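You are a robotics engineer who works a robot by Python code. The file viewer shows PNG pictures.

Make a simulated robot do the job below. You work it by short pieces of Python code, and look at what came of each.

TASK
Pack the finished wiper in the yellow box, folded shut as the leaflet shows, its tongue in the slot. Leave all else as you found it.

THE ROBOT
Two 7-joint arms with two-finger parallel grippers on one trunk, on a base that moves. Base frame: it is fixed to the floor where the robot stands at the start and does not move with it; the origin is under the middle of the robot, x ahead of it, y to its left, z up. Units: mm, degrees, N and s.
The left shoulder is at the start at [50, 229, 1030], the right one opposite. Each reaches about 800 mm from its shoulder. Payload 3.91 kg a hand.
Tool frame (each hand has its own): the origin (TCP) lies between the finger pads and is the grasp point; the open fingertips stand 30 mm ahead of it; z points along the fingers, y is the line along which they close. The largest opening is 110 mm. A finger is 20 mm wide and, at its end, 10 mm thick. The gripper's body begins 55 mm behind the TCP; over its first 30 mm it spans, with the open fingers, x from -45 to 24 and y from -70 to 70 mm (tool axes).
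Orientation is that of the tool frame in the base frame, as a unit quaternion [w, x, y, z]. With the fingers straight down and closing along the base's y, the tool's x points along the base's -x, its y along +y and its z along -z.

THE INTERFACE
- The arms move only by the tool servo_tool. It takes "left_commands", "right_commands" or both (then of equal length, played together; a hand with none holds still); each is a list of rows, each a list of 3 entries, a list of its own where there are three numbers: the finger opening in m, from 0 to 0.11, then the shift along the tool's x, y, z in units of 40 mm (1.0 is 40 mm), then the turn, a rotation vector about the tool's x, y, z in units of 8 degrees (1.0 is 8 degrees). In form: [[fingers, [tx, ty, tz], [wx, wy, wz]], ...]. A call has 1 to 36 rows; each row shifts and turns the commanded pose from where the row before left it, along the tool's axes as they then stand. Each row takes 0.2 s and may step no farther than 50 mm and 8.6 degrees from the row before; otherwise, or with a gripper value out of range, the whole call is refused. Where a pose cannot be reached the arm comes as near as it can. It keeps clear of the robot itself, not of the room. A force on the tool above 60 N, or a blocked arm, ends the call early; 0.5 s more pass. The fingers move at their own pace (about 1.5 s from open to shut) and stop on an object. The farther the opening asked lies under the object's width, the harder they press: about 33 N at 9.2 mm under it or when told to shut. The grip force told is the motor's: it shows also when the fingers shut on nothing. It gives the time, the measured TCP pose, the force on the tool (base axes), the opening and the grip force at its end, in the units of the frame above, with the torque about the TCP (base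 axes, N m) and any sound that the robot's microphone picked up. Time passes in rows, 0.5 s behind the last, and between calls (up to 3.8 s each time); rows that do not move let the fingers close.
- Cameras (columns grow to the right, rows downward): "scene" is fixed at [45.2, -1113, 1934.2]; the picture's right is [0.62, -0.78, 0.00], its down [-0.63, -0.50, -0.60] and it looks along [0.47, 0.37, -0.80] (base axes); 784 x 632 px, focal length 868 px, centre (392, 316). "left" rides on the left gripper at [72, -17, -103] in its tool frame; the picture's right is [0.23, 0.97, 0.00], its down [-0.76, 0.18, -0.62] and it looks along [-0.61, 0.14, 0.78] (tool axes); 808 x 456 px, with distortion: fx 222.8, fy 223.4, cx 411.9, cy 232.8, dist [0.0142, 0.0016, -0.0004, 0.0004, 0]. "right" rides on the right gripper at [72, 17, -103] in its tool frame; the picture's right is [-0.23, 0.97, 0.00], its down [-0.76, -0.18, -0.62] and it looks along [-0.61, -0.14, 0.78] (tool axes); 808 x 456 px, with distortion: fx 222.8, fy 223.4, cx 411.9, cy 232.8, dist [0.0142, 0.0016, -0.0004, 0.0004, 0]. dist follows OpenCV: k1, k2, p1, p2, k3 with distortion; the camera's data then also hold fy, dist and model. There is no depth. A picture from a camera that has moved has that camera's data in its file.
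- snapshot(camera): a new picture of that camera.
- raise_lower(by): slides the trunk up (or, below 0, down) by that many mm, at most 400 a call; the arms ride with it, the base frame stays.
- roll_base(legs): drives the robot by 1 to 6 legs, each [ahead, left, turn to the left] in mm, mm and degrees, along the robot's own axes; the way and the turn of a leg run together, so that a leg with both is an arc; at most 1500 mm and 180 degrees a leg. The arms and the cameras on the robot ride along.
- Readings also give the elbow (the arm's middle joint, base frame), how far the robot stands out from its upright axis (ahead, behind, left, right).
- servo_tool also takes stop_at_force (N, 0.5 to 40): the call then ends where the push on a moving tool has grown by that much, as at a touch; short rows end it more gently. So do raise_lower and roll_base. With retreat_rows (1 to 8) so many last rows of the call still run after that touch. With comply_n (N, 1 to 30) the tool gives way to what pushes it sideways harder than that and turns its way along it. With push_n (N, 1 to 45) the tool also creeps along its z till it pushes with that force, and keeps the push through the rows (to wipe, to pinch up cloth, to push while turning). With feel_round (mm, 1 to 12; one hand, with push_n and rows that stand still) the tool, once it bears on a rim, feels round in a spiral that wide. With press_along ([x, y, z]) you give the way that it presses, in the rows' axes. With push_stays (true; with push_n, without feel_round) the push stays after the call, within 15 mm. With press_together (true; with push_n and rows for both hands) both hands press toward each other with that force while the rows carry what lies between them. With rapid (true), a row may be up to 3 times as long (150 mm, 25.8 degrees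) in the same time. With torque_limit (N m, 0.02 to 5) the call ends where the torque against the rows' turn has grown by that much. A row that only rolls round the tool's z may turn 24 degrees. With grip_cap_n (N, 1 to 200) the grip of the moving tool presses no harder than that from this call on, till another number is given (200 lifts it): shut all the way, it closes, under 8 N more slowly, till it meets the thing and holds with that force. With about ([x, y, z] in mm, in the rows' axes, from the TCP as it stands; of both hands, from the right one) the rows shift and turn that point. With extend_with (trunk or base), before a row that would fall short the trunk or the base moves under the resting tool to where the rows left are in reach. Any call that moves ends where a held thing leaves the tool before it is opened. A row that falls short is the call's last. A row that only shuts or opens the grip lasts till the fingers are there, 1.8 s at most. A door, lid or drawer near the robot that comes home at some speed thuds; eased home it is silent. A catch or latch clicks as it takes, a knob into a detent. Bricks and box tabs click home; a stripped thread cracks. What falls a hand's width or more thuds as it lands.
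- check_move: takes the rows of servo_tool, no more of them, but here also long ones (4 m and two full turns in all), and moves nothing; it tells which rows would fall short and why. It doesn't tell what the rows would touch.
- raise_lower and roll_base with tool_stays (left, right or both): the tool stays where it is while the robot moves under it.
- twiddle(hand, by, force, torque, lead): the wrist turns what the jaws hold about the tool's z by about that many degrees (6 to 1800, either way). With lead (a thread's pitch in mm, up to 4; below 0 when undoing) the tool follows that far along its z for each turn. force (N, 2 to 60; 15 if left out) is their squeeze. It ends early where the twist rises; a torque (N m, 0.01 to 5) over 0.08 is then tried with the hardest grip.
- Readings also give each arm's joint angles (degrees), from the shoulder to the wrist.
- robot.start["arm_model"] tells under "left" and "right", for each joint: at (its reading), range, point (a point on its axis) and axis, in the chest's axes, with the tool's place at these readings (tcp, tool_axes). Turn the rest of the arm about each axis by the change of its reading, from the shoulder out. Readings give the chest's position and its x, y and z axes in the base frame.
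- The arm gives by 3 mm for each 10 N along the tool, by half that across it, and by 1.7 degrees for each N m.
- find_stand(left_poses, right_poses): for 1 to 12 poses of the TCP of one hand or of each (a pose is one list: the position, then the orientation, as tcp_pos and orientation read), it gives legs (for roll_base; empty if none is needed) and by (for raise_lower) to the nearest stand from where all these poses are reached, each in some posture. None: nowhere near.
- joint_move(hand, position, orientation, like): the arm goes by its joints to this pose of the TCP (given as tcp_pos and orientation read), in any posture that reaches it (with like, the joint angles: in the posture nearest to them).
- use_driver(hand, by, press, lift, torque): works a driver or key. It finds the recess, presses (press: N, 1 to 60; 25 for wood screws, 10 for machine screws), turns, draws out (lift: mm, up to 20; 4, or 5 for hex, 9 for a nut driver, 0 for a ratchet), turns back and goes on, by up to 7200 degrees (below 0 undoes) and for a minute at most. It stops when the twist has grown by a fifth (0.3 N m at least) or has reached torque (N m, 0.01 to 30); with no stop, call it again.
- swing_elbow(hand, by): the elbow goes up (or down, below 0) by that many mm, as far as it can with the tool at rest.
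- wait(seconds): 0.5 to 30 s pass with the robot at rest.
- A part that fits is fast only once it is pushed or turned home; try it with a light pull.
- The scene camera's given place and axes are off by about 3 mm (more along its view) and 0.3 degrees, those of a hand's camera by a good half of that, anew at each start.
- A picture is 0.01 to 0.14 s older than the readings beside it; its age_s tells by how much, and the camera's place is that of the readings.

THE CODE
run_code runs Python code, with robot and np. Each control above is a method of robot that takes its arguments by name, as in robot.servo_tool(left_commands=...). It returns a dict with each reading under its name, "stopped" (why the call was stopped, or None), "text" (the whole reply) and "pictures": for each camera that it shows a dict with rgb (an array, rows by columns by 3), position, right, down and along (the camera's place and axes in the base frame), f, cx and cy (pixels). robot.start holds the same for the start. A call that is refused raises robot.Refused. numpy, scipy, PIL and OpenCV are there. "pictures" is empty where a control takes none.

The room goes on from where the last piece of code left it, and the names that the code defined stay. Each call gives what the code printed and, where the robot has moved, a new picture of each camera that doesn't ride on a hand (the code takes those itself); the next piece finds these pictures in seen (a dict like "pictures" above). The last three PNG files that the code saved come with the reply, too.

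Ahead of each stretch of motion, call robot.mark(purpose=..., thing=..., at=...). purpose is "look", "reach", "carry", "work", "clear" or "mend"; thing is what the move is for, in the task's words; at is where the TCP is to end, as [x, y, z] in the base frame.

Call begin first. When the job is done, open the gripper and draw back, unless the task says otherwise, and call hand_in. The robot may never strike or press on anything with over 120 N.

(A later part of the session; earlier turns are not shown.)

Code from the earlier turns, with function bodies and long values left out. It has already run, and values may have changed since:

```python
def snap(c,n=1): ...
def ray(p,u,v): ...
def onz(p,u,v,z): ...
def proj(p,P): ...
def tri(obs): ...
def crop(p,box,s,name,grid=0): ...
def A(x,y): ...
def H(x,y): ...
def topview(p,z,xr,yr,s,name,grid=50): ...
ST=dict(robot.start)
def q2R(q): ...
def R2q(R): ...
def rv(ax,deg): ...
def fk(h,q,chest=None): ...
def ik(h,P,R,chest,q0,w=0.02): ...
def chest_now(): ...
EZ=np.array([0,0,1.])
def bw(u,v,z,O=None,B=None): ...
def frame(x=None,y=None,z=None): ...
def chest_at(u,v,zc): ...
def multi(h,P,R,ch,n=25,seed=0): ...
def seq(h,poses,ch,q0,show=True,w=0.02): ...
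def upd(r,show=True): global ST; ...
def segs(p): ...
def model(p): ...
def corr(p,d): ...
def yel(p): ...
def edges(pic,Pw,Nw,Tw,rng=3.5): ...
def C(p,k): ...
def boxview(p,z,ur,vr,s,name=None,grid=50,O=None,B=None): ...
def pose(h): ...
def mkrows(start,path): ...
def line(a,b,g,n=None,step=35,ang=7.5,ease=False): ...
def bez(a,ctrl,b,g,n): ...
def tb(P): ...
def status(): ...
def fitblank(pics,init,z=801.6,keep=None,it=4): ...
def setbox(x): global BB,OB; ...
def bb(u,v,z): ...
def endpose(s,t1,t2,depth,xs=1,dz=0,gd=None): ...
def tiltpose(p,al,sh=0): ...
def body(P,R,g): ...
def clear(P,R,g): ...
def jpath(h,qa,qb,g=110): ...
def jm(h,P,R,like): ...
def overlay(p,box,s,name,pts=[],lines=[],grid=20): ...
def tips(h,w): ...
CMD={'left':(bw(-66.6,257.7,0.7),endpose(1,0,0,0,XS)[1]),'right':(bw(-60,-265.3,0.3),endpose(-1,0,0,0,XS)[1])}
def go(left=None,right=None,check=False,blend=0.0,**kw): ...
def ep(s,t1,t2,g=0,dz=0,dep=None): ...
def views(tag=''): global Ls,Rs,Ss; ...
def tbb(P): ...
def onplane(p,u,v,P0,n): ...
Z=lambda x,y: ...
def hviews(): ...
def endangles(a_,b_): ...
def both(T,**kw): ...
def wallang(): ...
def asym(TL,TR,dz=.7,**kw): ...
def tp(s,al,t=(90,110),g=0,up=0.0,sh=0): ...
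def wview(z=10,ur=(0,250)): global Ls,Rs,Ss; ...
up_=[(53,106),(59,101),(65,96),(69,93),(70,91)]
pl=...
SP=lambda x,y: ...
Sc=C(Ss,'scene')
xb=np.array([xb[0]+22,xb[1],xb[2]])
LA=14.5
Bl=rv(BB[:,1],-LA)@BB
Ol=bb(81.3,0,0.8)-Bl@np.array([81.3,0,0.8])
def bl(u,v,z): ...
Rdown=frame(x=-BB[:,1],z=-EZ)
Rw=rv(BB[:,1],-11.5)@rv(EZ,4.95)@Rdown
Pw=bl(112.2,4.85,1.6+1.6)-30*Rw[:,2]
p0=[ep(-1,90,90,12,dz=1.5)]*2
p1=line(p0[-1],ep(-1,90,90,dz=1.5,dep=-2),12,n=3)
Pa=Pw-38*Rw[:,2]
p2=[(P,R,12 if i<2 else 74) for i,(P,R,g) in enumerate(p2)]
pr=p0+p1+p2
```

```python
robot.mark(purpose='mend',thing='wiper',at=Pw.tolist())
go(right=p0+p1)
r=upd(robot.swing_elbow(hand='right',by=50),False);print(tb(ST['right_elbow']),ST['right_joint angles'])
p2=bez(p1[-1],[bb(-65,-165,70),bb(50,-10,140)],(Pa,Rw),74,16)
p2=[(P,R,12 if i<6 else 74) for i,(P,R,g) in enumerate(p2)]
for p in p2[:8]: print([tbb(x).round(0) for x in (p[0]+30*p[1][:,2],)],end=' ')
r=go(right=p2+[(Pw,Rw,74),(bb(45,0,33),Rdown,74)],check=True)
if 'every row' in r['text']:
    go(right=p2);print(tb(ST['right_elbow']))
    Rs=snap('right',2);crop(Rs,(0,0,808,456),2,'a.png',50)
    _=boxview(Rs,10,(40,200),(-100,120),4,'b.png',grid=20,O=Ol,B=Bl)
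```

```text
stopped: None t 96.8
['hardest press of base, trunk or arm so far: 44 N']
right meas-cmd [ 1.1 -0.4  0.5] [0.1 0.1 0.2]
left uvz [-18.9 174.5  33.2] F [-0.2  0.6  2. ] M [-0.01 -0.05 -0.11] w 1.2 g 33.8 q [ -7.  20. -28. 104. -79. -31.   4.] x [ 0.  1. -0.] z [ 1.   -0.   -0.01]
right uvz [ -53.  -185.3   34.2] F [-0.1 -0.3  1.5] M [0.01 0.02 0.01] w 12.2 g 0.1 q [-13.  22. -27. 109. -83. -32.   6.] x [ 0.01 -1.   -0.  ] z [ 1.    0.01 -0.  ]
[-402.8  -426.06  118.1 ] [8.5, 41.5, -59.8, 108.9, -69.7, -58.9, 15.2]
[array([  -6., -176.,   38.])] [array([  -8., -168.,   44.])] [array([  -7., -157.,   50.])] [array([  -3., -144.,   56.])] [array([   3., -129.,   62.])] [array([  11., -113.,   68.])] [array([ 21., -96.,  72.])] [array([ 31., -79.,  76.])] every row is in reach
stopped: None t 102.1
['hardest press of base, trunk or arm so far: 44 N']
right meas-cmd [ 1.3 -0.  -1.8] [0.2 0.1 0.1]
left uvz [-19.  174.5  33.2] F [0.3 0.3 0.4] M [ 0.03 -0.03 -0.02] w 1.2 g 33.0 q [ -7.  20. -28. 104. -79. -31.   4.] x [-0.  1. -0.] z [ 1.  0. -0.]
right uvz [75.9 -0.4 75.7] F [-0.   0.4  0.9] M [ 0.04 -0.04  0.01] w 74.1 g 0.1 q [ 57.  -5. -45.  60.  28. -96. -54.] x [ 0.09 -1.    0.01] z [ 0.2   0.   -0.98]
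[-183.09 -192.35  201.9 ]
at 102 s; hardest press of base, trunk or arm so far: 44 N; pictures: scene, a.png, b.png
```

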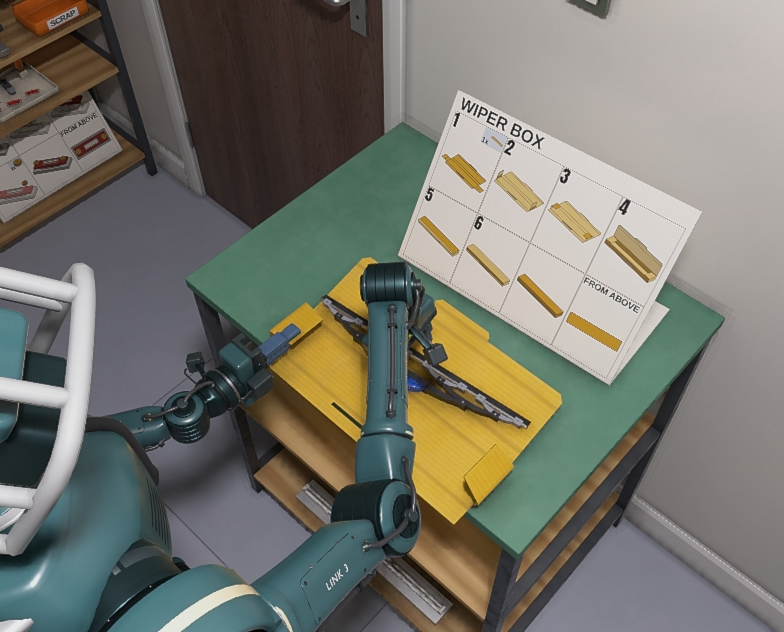

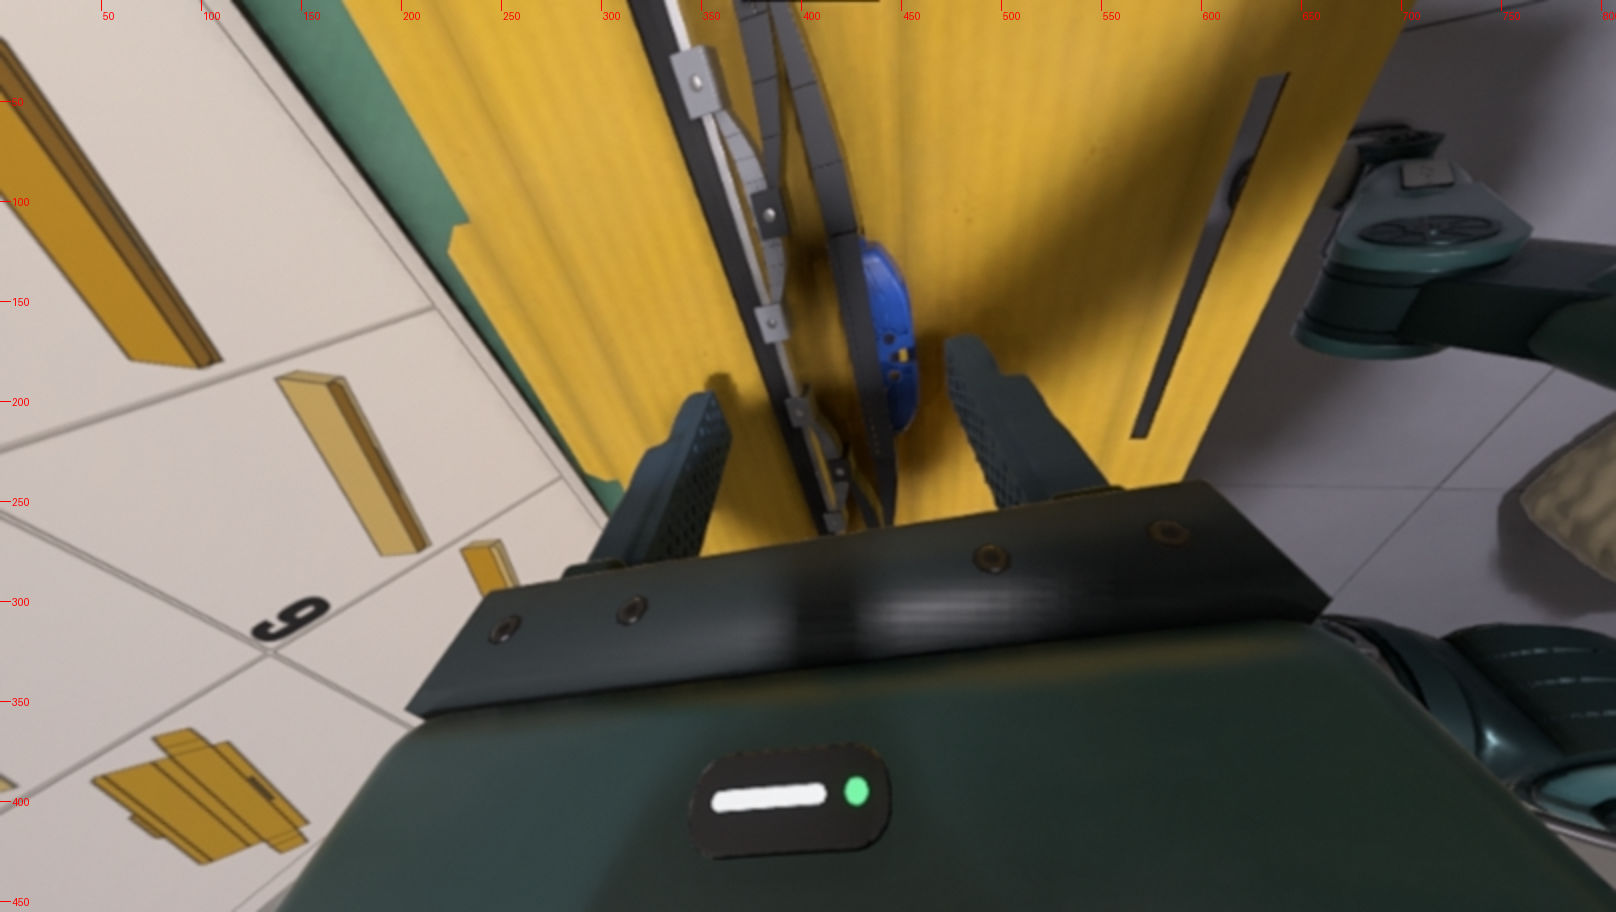

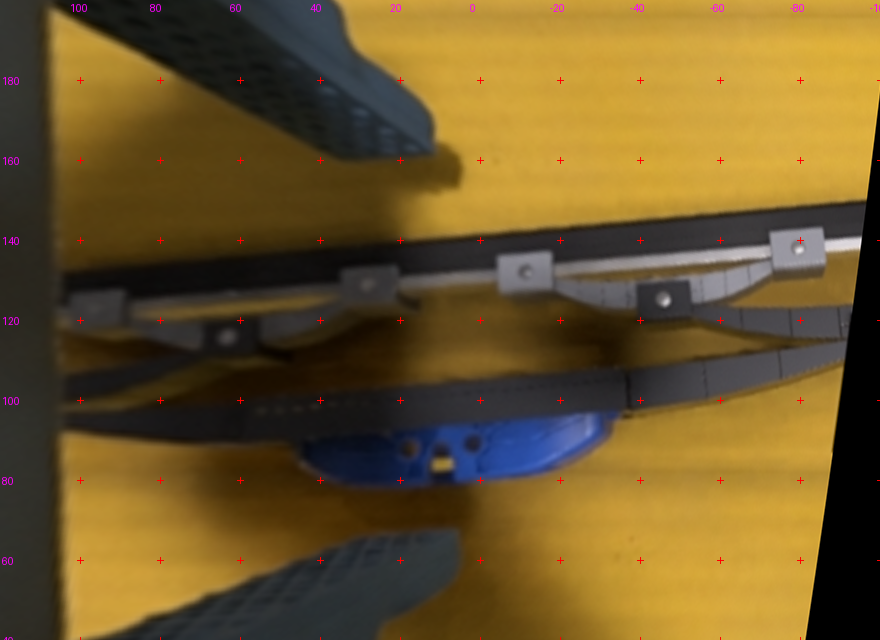

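```python
Pw=bl(111.5,5.5,1.6+1.8)-30*Rw[:,2]
go(right=line(CMD['right'],(Pw,Rw),74,n=5,ease=True),stop_at_force=4)
P,R=CMD['right']
go(right=[(P,R,0)]*4,grip_cap_n=14)
Rs=snap('right',2);crop(Rs,(200,0,620,280),3.5,'a.png',20);Ss=snap('scene',3);crop(Ss,(210,230,570,560),4,'s.png')
```

```text
stopped: None t 104.2
['hardest press of base, trunk or arm so far: 44 N']
right meas-cmd [ 0.9 -0.6  0.1] [0.1 0.  0.1]
left uvz [-18.9 174.5  33.2] F [-0.8  0.6  1.1] M [ 0.01 -0.07 -0.08] w 1.2 g 32.3 q [ -7.  20. -28. 104. -79. -31.   4.] x [-0.  1. -0.] z [ 1.  0. -0.]
right uvz [82.4 -0.3 40.4] F [ 1.2 -0.8  1.6] M [-0.03  0.05  0.01] w 74.0 g 0.0 q [ 55.  -6. -46.  54.  27. -90. -55.] x [ 0.09 -1.    0.02] z [ 0.2   0.   -0.98]
stopped: None t 106.0
['hardest press of base, trunk or arm so far: 44 N']
right meas-cmd [ 1.4 -0.5 -1.2] [-0.   0.3  0.1]
left uvz [-18.7 174.6  33.2] F [-0.7  0.2  1.3] M [ 0.01 -0.04  0.07] w 1.2 g 33.3 q [ -7.  20. -28. 104. -79. -31.   4.] x [-0.  1. -0.] z [ 1.    0.   -0.01]
right uvz [82.9 -0.1 39.1] F [-0.5 -0.9 -0.2] M [0.01 0.02 0.01] w 61.7 g 13.1 q [ 55.  -6. -46.  54.  27. -90. -55.] x [ 0.09 -1.    0.02] z [ 0.2   0.   -0.98]
at 106 s; hardest press of base, trunk or arm so far: 44 N; pictures: scene, a.png, s.png
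```

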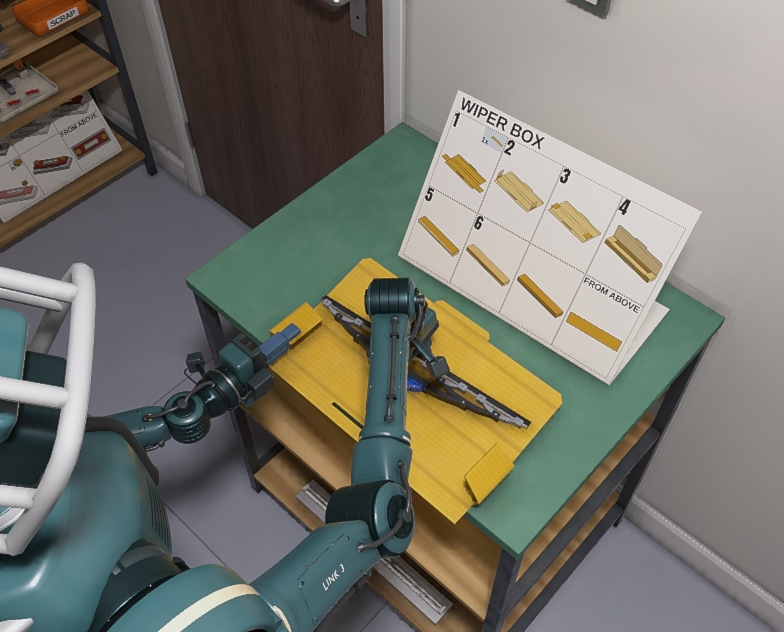

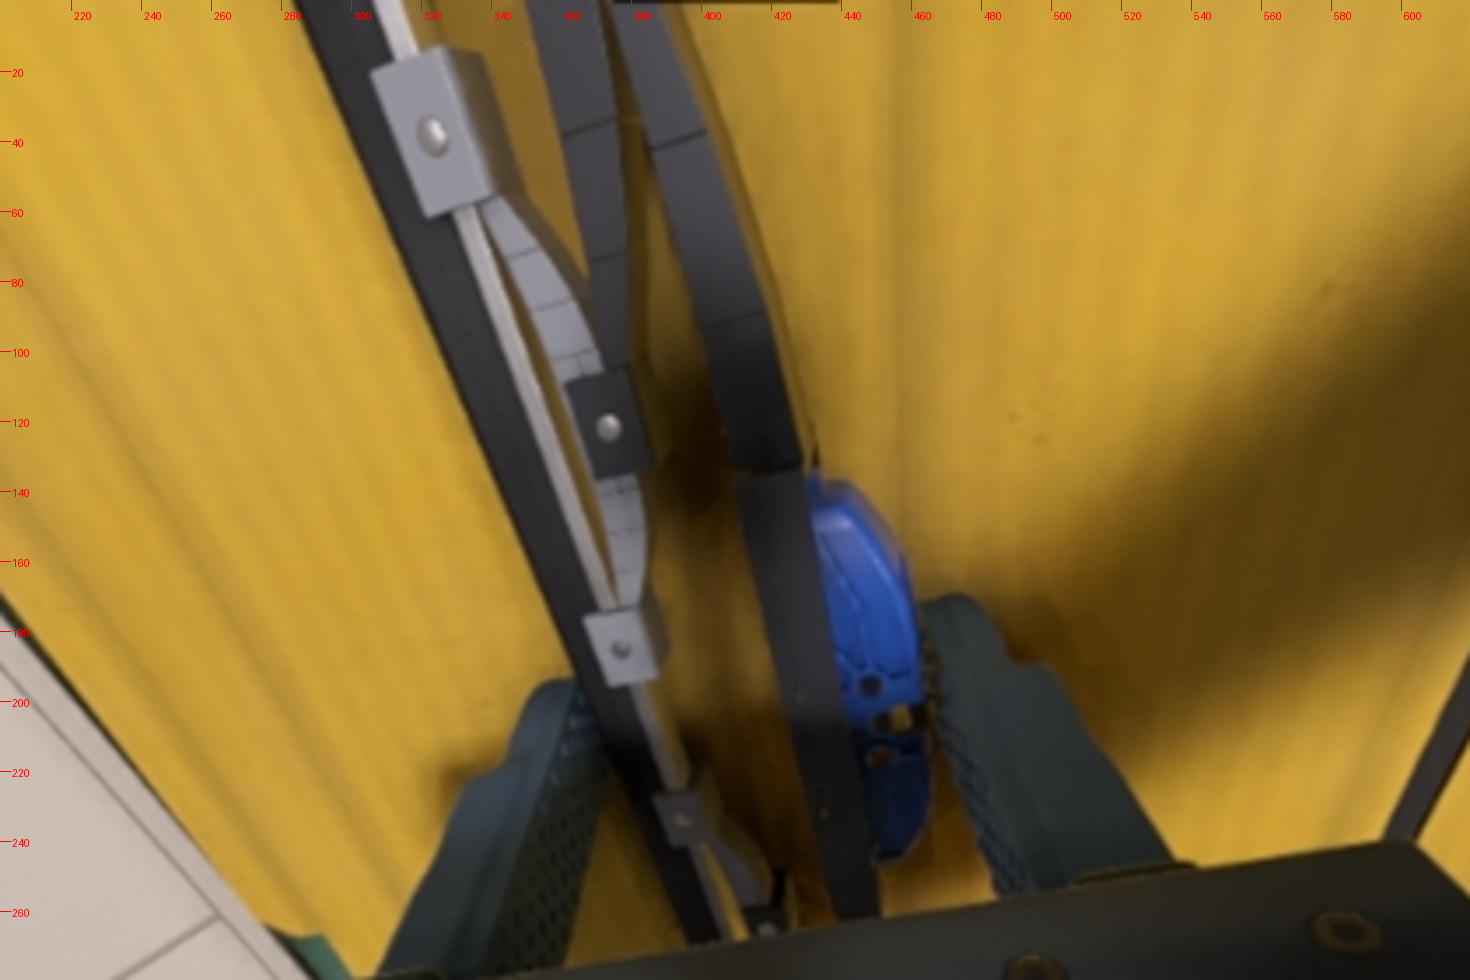

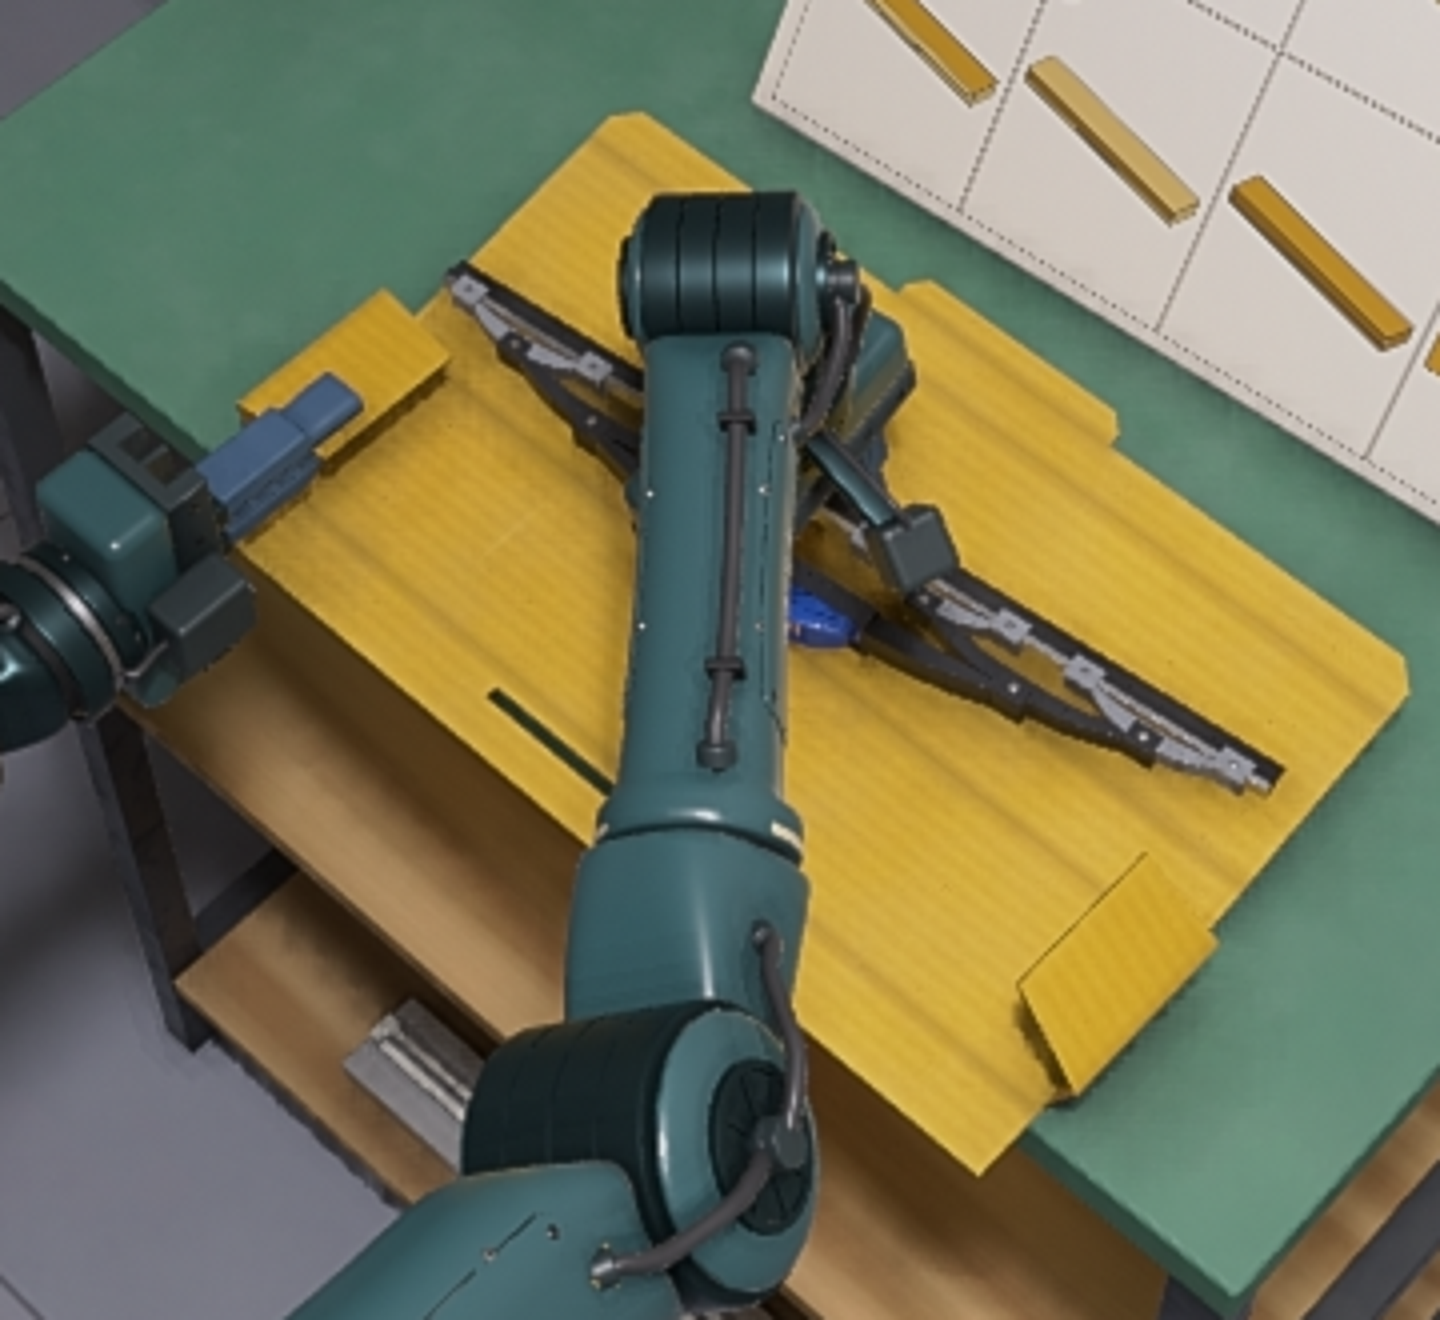

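```python
Sc=C(Ss,'scene')
for a,u in[((1072,1097),0),((1217,940),79.5),((1018,986),5),((1145,853),74.5)]:
    print(tbb(onplane(Sc,*SP(*a),bb(u,0,0),BB[:,0])).round(1))
```

```text
[  -0.  -220.1   33.8]
[  79.5 -219.7   36.7]
[   5.  -188.8   67.4]
[  74.5 -187.8   66.5]
at 106 s; hardest press of base, trunk or arm so far: 44 N; pictures: none, as the robot has not moved
```

```python
R1_=rv(BB[:,1],-10)@Rdown
a=CMD['right']
P1=bb(104,-0.5,43)
pa=line(a,(P1,R1_),0,n=3)
pb=bez((P1,R1_),[bb(75,-0.5,38)],(bb(43,-0.5,34),Rdown),0,8)
robot.mark(purpose='mend',thing='wiper',at=bb(43,-0.5,32).tolist())
go(right=pa)
Ss=snap('scene',3);Sc=C(Ss,'scene')
_=boxview(Sc,13,(50,200),(-240,240),3.3,'a.png',grid=20,O=Ol,B=Bl)
```

```text
stopped: None t 107.1
['hardest press of base, trunk or arm so far: 44 N']
right meas-cmd [ 1.7 -0.4 -0.2] [-0.1  0.1 -0. ]
left uvz [-18.7 174.5  33.2] F [-0.2 -0.1  1. ] M [ 0.03 -0.05  0.02] w 1.2 g 32.9 q [ -7.  20. -28. 104. -79. -31.   4.] x [-0.  1. -0.] z [ 1.    0.   -0.01]
right uvz [83.3 -6.  42.8] F [-0.5 -0.5 -0.8] M [0.02 0.01 0.  ] w 61.7 g 12.4 q [ 56.  -6. -45.  53.  27. -92. -51.] x [ 0. -1.  0.] z [ 0.17 -0.   -0.98]
at 107 s; hardest press of base, trunk or arm so far: 44 N; pictures: scene, a.png
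```

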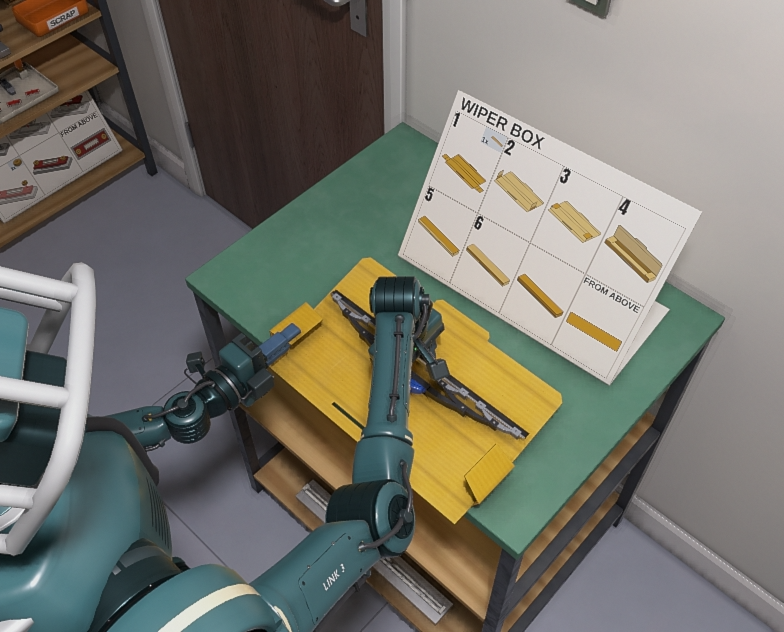

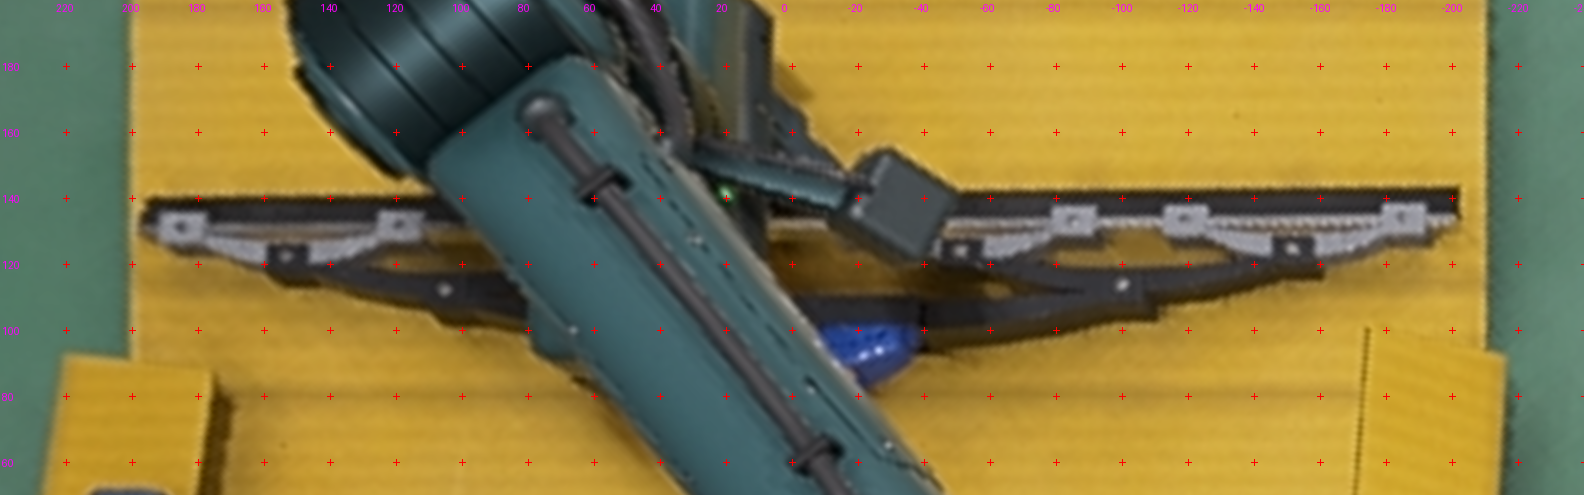

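```python
go(right=pb+[(bb(43,-0.5,32.5),Rdown,0)],stop_at_force=5)
if not ST['stopped']:
    P,R=CMD['right']
    go(right=[(P,R,76)]*2)
Ss=snap('scene',3);crop(Ss,(210,230,570,560),4,'s.png');Rs=snap('right',2);crop(Rs,(0,0,808,456),2,'a.png',50)
```

```text
stopped: None t 110.2
['hardest press of base, trunk or arm so far: 44 N']
right meas-cmd [ 2.4 -0.7  0.8] [ 0.2  0.1 -0.3]
left uvz [-19.  174.6  33. ] F [-1.   0.1 -0.5] M [-0.03 -0.07  0.03] w 1.2 g 33.3 q [ -7.  20. -28. 104. -79. -31.   4.] x [-0.  1. -0.] z [ 1.  0. -0.]
right uvz [23.  -6.4 33.3] F [ 1.1 -0.9  5. ] M [ 0.06  0.01 -0.04] w 61.7 g 12.5 q [  50.   -4.  -44.   63.   31. -103.  -48.] x [-0. -1. -0.] z [-0.  0. -1.]
stopped: None t 111.3
['hardest press of base, trunk or arm so far: 44 N']
right meas-cmd [ 0.1 -0.4  1.4] [ 0.1  0.3 -0.2]
left uvz [-18.4 174.6  33.9] F [ 1.7 -0.3 -1.5] M [-0.   -0.09  0.22] w 1.2 g 32.6 q [ -7.  20. -28. 104. -79. -31.   4.] x [-0.01  1.    0.  ] z [ 1.    0.01 -0.01]
right uvz [20.6 -6.1 33.9] F [-3.  -0.6  1.1] M [-0.    0.02  0.03] w 75.2 g 0.0 q [  50.   -4.  -44.   63.   31. -104.  -48.] x [-0. -1. -0.] z [-0.01  0.   -1.  ]
at 111 s; hardest press of base, trunk or arm so far: 44 N; pictures: scene, s.png, a.png
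```

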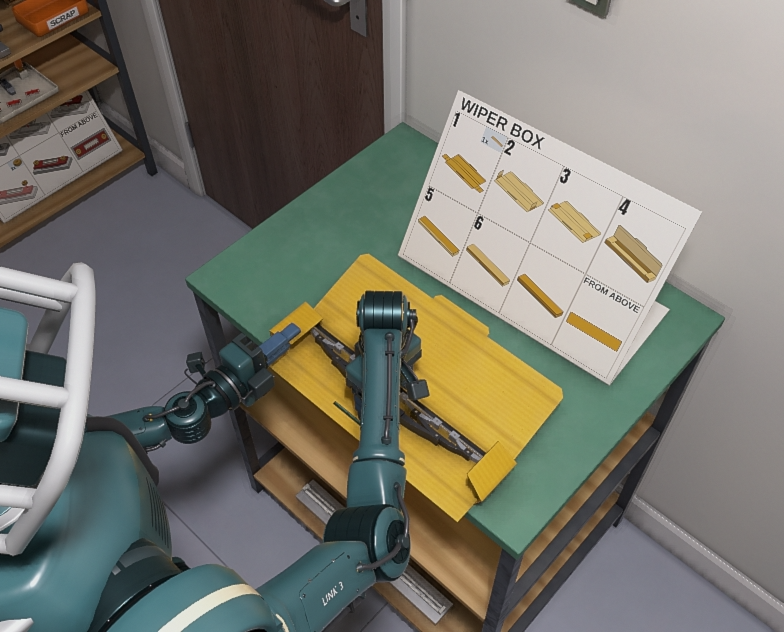

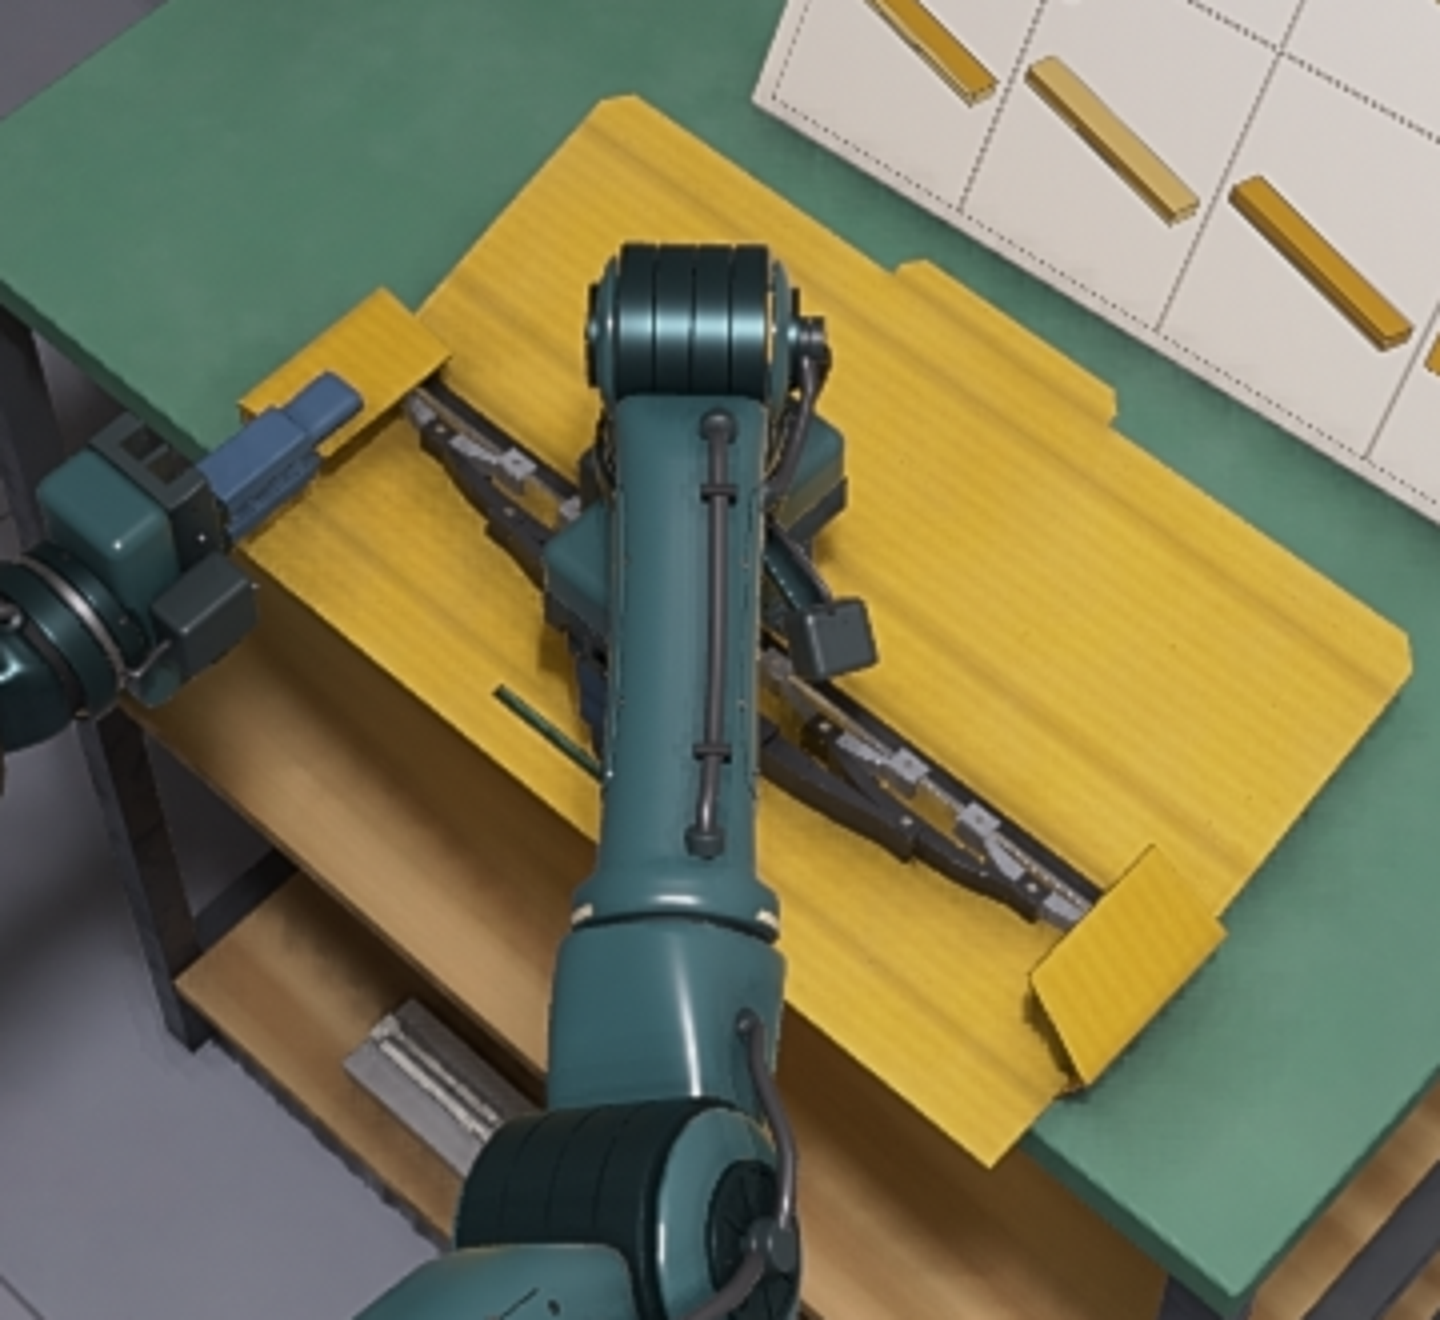

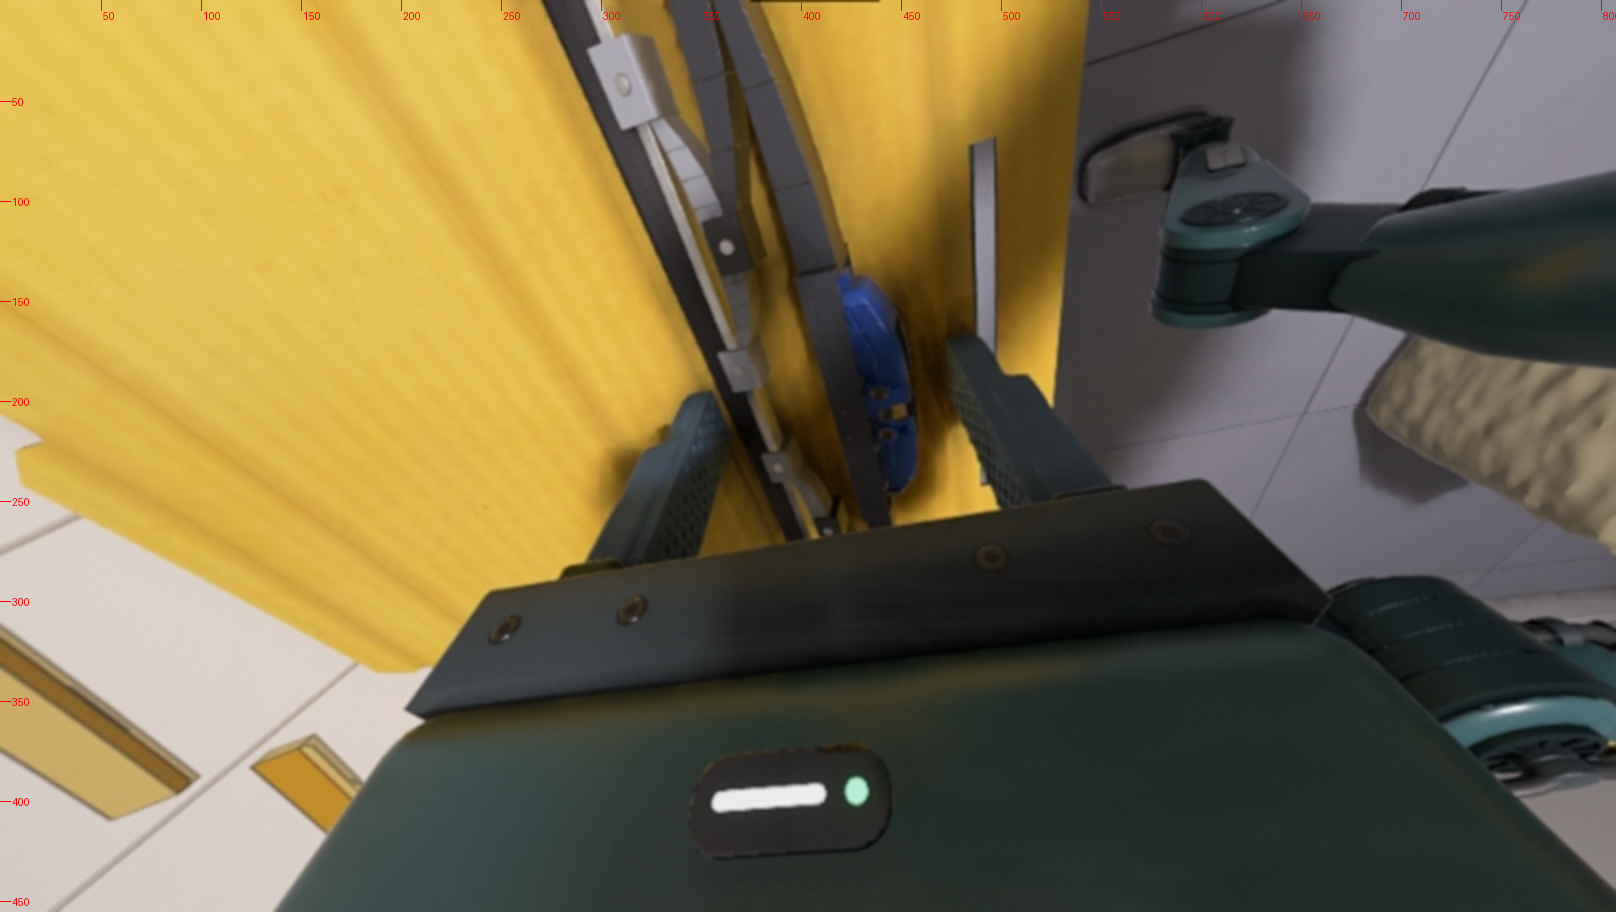

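```python
def bodyb(P,R,g):
    pts=[[sx*10,sy*(g/2+t),z] for sx in(1,-1) for sy in(1,-1) for z,t in((30,10),(8,15),(-50,17))]+[[x,y,z] for x in(-45,24) for y in(-72,72) for z in(-55,-85,-120)]+[[100,y,z] for y in(-40,40) for z in(-85,-125)]
    return (np.array(pts)@R.T+P-OB)@BB
def clr(P,R,g,u0=-37):
    X=bodyb(P,R,g);return round(float(np.min(np.hypot(np.maximum(0,u0-X[:,0]),np.maximum(0,X[:,2]-np.where(X[:,0]>8,22,2))))))
Rh=frame(x=-BB[:,1],z=BB[:,0])
VF=-115
a=CMD['right'];p1=(a[0]+14*EZ,a[1],76);p2=(a[0]+32*EZ-3*BB[:,0],a[1],76)
pb=bez(p2,[bb(20,-20,105),bb(-105,VF,100),bb(-105,VF,5)],(bb(-41-30,VF,1),Rh),18,18)
pb=[(P,R,76 if i<1 else 18) for i,(P,R,g) in enumerate(pb)]
print([clr(*p) for p in pb])
def fwpose(al,dep=-16,g=0,sh=0):
    c=bb(-1.6,VF,0.8);M=rv(BB[:,1],al);return c+M@(bb(dep-30,VF,0.8)-c)+sh*BB[:,0],M@Rh,g
r=go(right=[p1,p2]+pb+[fwpose(x) for x in(0,30,60,90,105,115)],check=True)
_=seq('right',[x[:2] for x in pb[2::3]]+[fwpose(x)[:2] for x in(0,45,90,105,115)],chest_now(),ST['right_joint angles'])
```

```text
[22, 20, 23, 39, 44, 48, 48, 46, 42, 38, 34, 32, 30, 29, 26, 20, 12, 4]
every row is in reach
[  44.    3.  -46.   88.   24. -106.  -41.] 0.0 elbow [-223. -234.  146.]
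[  37.   12.  -51.  108.   13. -103.  -36.] 0.0 elbow [-257. -282.  120.]
[ 28.  23. -57. 123.  -3. -95. -30.] 0.0 elbow [-305. -337.  105.]
[ 18.  33. -66. 127. -27. -82. -19.] 0.0 elbow [-358. -386.  104.]
[ 13.  37. -73. 118. -52. -73.  -0.] 0.0 elbow [-384. -403.  107.]
[ 15.  34. -78. 103. -72. -73.  17.] 0.0 elbow [-375. -389.  101.]
[ 18.  33. -76. 100. -70. -71.  17.] 0.0 elbow [-363. -384.  102.]
[ 33.  36. -67. 119.   2. -82. -19.] 0.0 elbow [-300. -400.  144.]
[  47.   21.  -50.   91.   49. -106.  -41.] 0.0 elbow [-227. -331.  166.]
[  52.   15.  -49.   72.   56. -113.  -48.] 0.0 elbow [-202. -297.  182.]
[  58.   11.  -52.   57.   61. -115.  -53.] 0.0 elbow [-184. -273.  204.]
at 111 s; hardest press of base, trunk or arm so far: 44 N; pictures: scene
```

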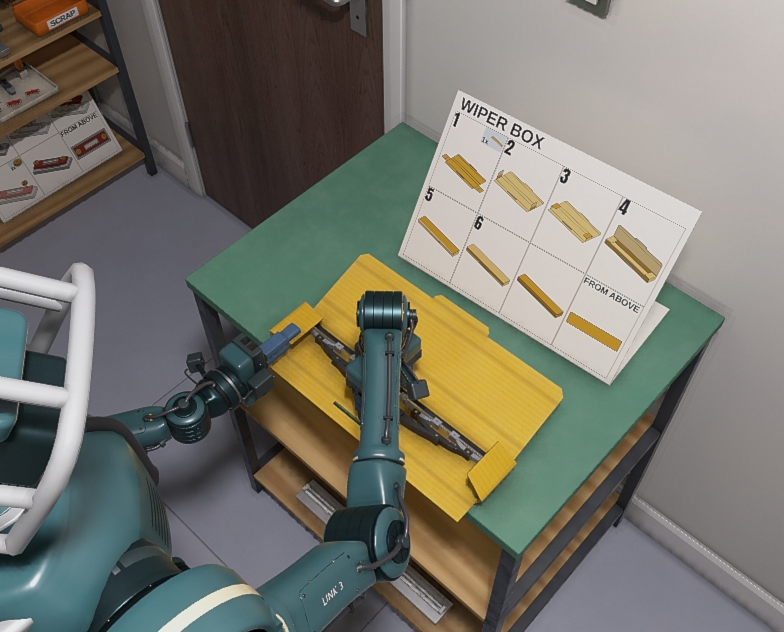

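```python
robot.mark(purpose='reach',thing='front wall of the yellow box',at=fwpose(0)[0].tolist())
go(right=[p1,p2]+pb,grip_cap_n=200);print(tb(ST['right_elbow']))
Ss=snap('scene',3);Sc=C(Ss,'scene');Rs=snap('right',2)
_=boxview(Sc,1.6,(-70,130),(-260,260),3,'a.png',grid=20,O=OB,B=BB)
overlay(Rs,(330,60,490,260),5,'b.png',[(tips('right',18),(255,0,0))],[([bb(-34.9,-207.6,1.6),bb(-34.9,0,1.6)],(255,0,255))])
```

```text
stopped: None t 115.7
['hardest press of base, trunk or arm so far: 44 N']
right meas-cmd [ 1.3  0.4 -0.2] [ 0.   0.2 -0.2]
left uvz [-19.9 174.8  31.5] F [ 0.4 -0.2  0.6] M [ 0.01 -0.07  0.1 ] w 1.2 g 33.1 q [ -7.  20. -28. 104. -79. -31.   4.] x [-0.  1. -0.] z [ 1.    0.   -0.01]
right uvz [ -92.  -120.1    0.8] F [ 0.5  0.8 -1.1] M [ 0.01 -0.01  0.05] w 18.0 g 0.1 q [ 12.  33. -74. 103. -74. -70.  15.] x [-0. -1. -0.] z [ 1. -0. -0.]
[-385.35 -388.28   96.8 ]
at 116 s; hardest press of base, trunk or arm so far: 44 N; pictures: scene, a.png, b.png
```

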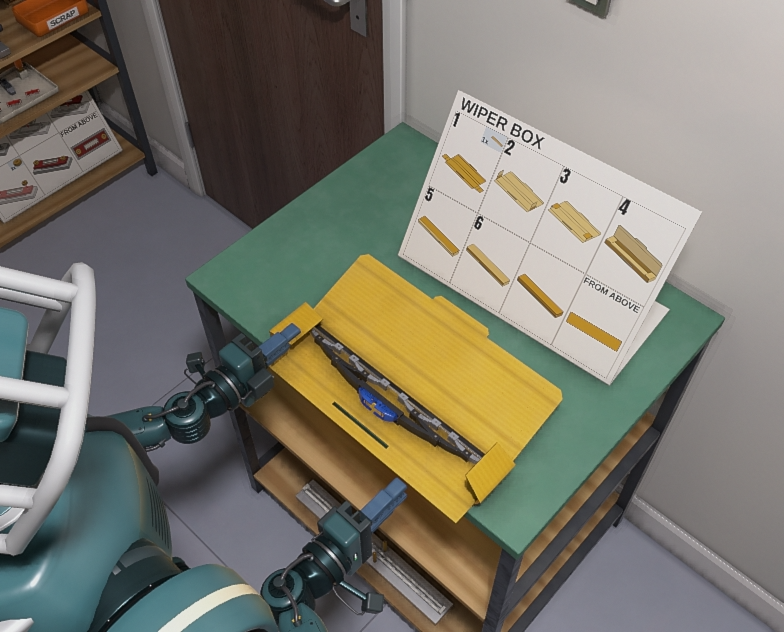

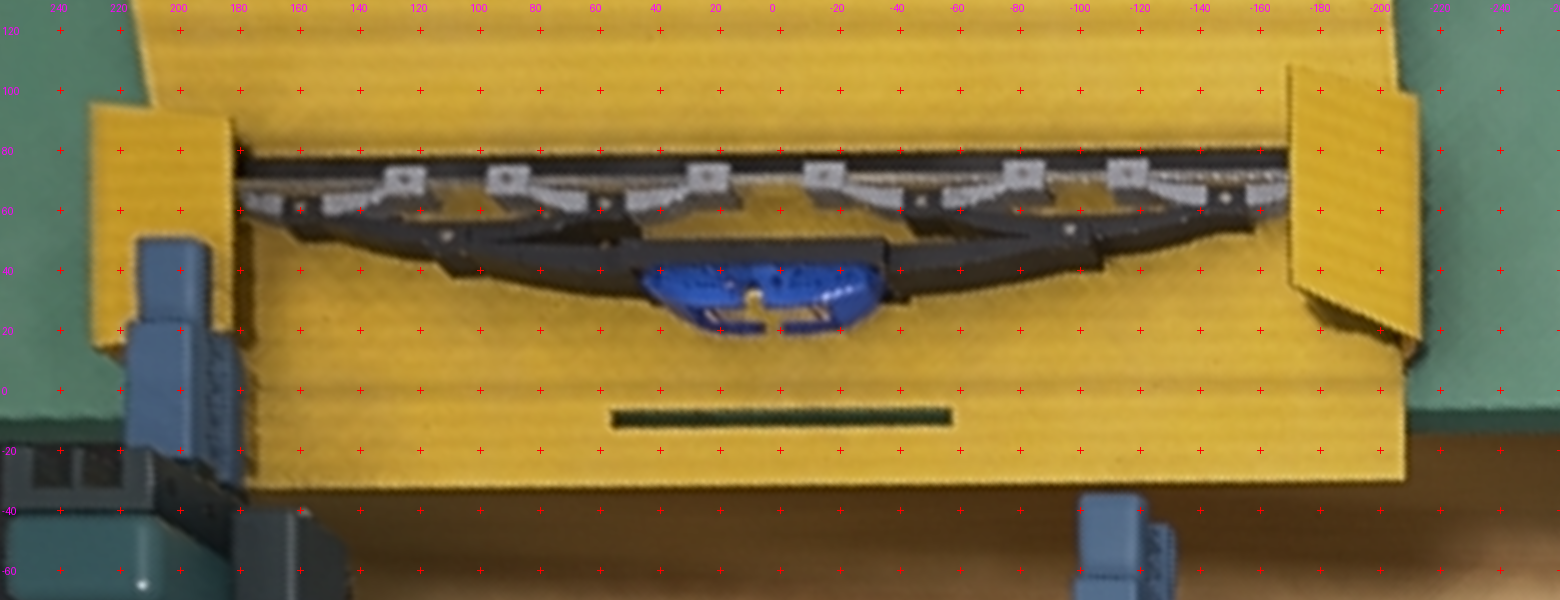

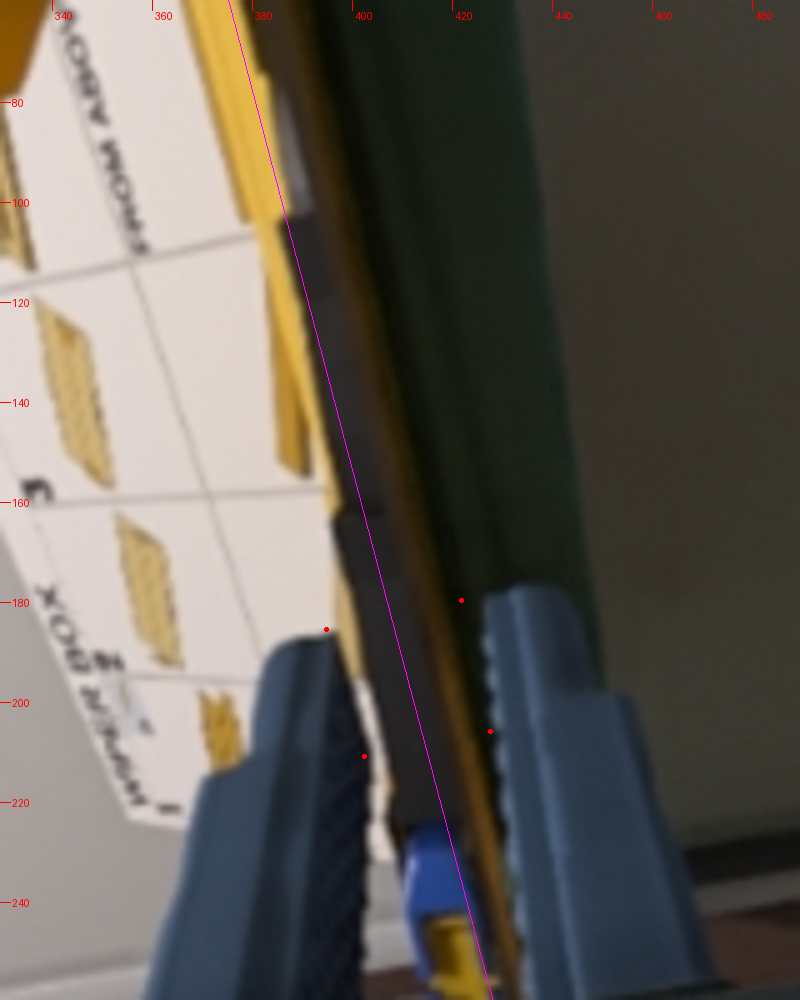

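```python
oldL=[ep(1,90,90,14,dz=2.5)]*2;oldL+=line(oldL[-1],ep(1,88,80,dz=2.5,dep=-3),14,n=3)
xb=xb+np.array([2.9,-0.8,0.45]);setbox(xb)
Rh=frame(x=-BB[:,1],z=BB[:,0])
def fwpose(al,dep=-15,g=0,sh=0,dz=0):
    c=bb(-1.6,VF,0.8);M=rv(BB[:,1],al);return c+M@(bb(dep-30,VF,0.8)-c)+sh*BB[:,0]+dz*EZ-1.0*BB[:,0],M@Rh,g
go(right=line(CMD['right'],fwpose(0),14,n=3)+[fwpose(0)]*2)
robot.mark(purpose='clear',thing='left dust flap',at=oldL[-1][0].tolist())
go(left=oldL)
views()
```

```text
stopped: None t 117.6
['hardest press of base, trunk or arm so far: 44 N']
right meas-cmd [ 0.6 -0.6  0.1] [ 0.1 -0.1  0.1]
left uvz [-19.9 174.8  31.4] F [-0.1 -0.3  0.5] M [ 0.   -0.14  0.08] w 1.2 g 33.0 q [ -7.  20. -28. 104. -79. -31.   4.] x [-0.01  1.   -0.  ] z [ 1.    0.01 -0.  ]
right uvz [ -63.9 -122.2    0.9] F [0.3 0.4 1.5] M [-0.01 -0.08 -0.03] w 1.0 g 32.7 q [ 16.  32. -73. 100. -72. -68.  17.] x [ 0.01 -1.   -0.  ] z [1.   0.01 0.  ]
stopped: None t 119.1
['hardest press of base, trunk or arm so far: 44 N']
left meas-cmd [0.9 1.1 1.1] [0.3 0.3 0.1]
left uvz [-54.8 176.9  42.4] F [-0.1  0.5 -0.3] M [0.01 0.   0.03] w 14.1 g 0.2 q [-14.  21. -26. 111. -80. -31.  14.] x [-0.01  0.98 -0.2 ] z [ 1.  0. -0.]
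right uvz [ -64.  -122.2    0.9] F [1.6 0.2 2.1] M [ 0.01 -0.11  0.05] w 1.0 g 33.3 q [ 16.  32. -73. 100. -72. -68.  17.] x [ 0.01 -1.   -0.  ] z [1.   0.01 0.  ]
at 119 s; hardest press of base, trunk or arm so far: 44 N; pictures: scene, h.png, s.png
```

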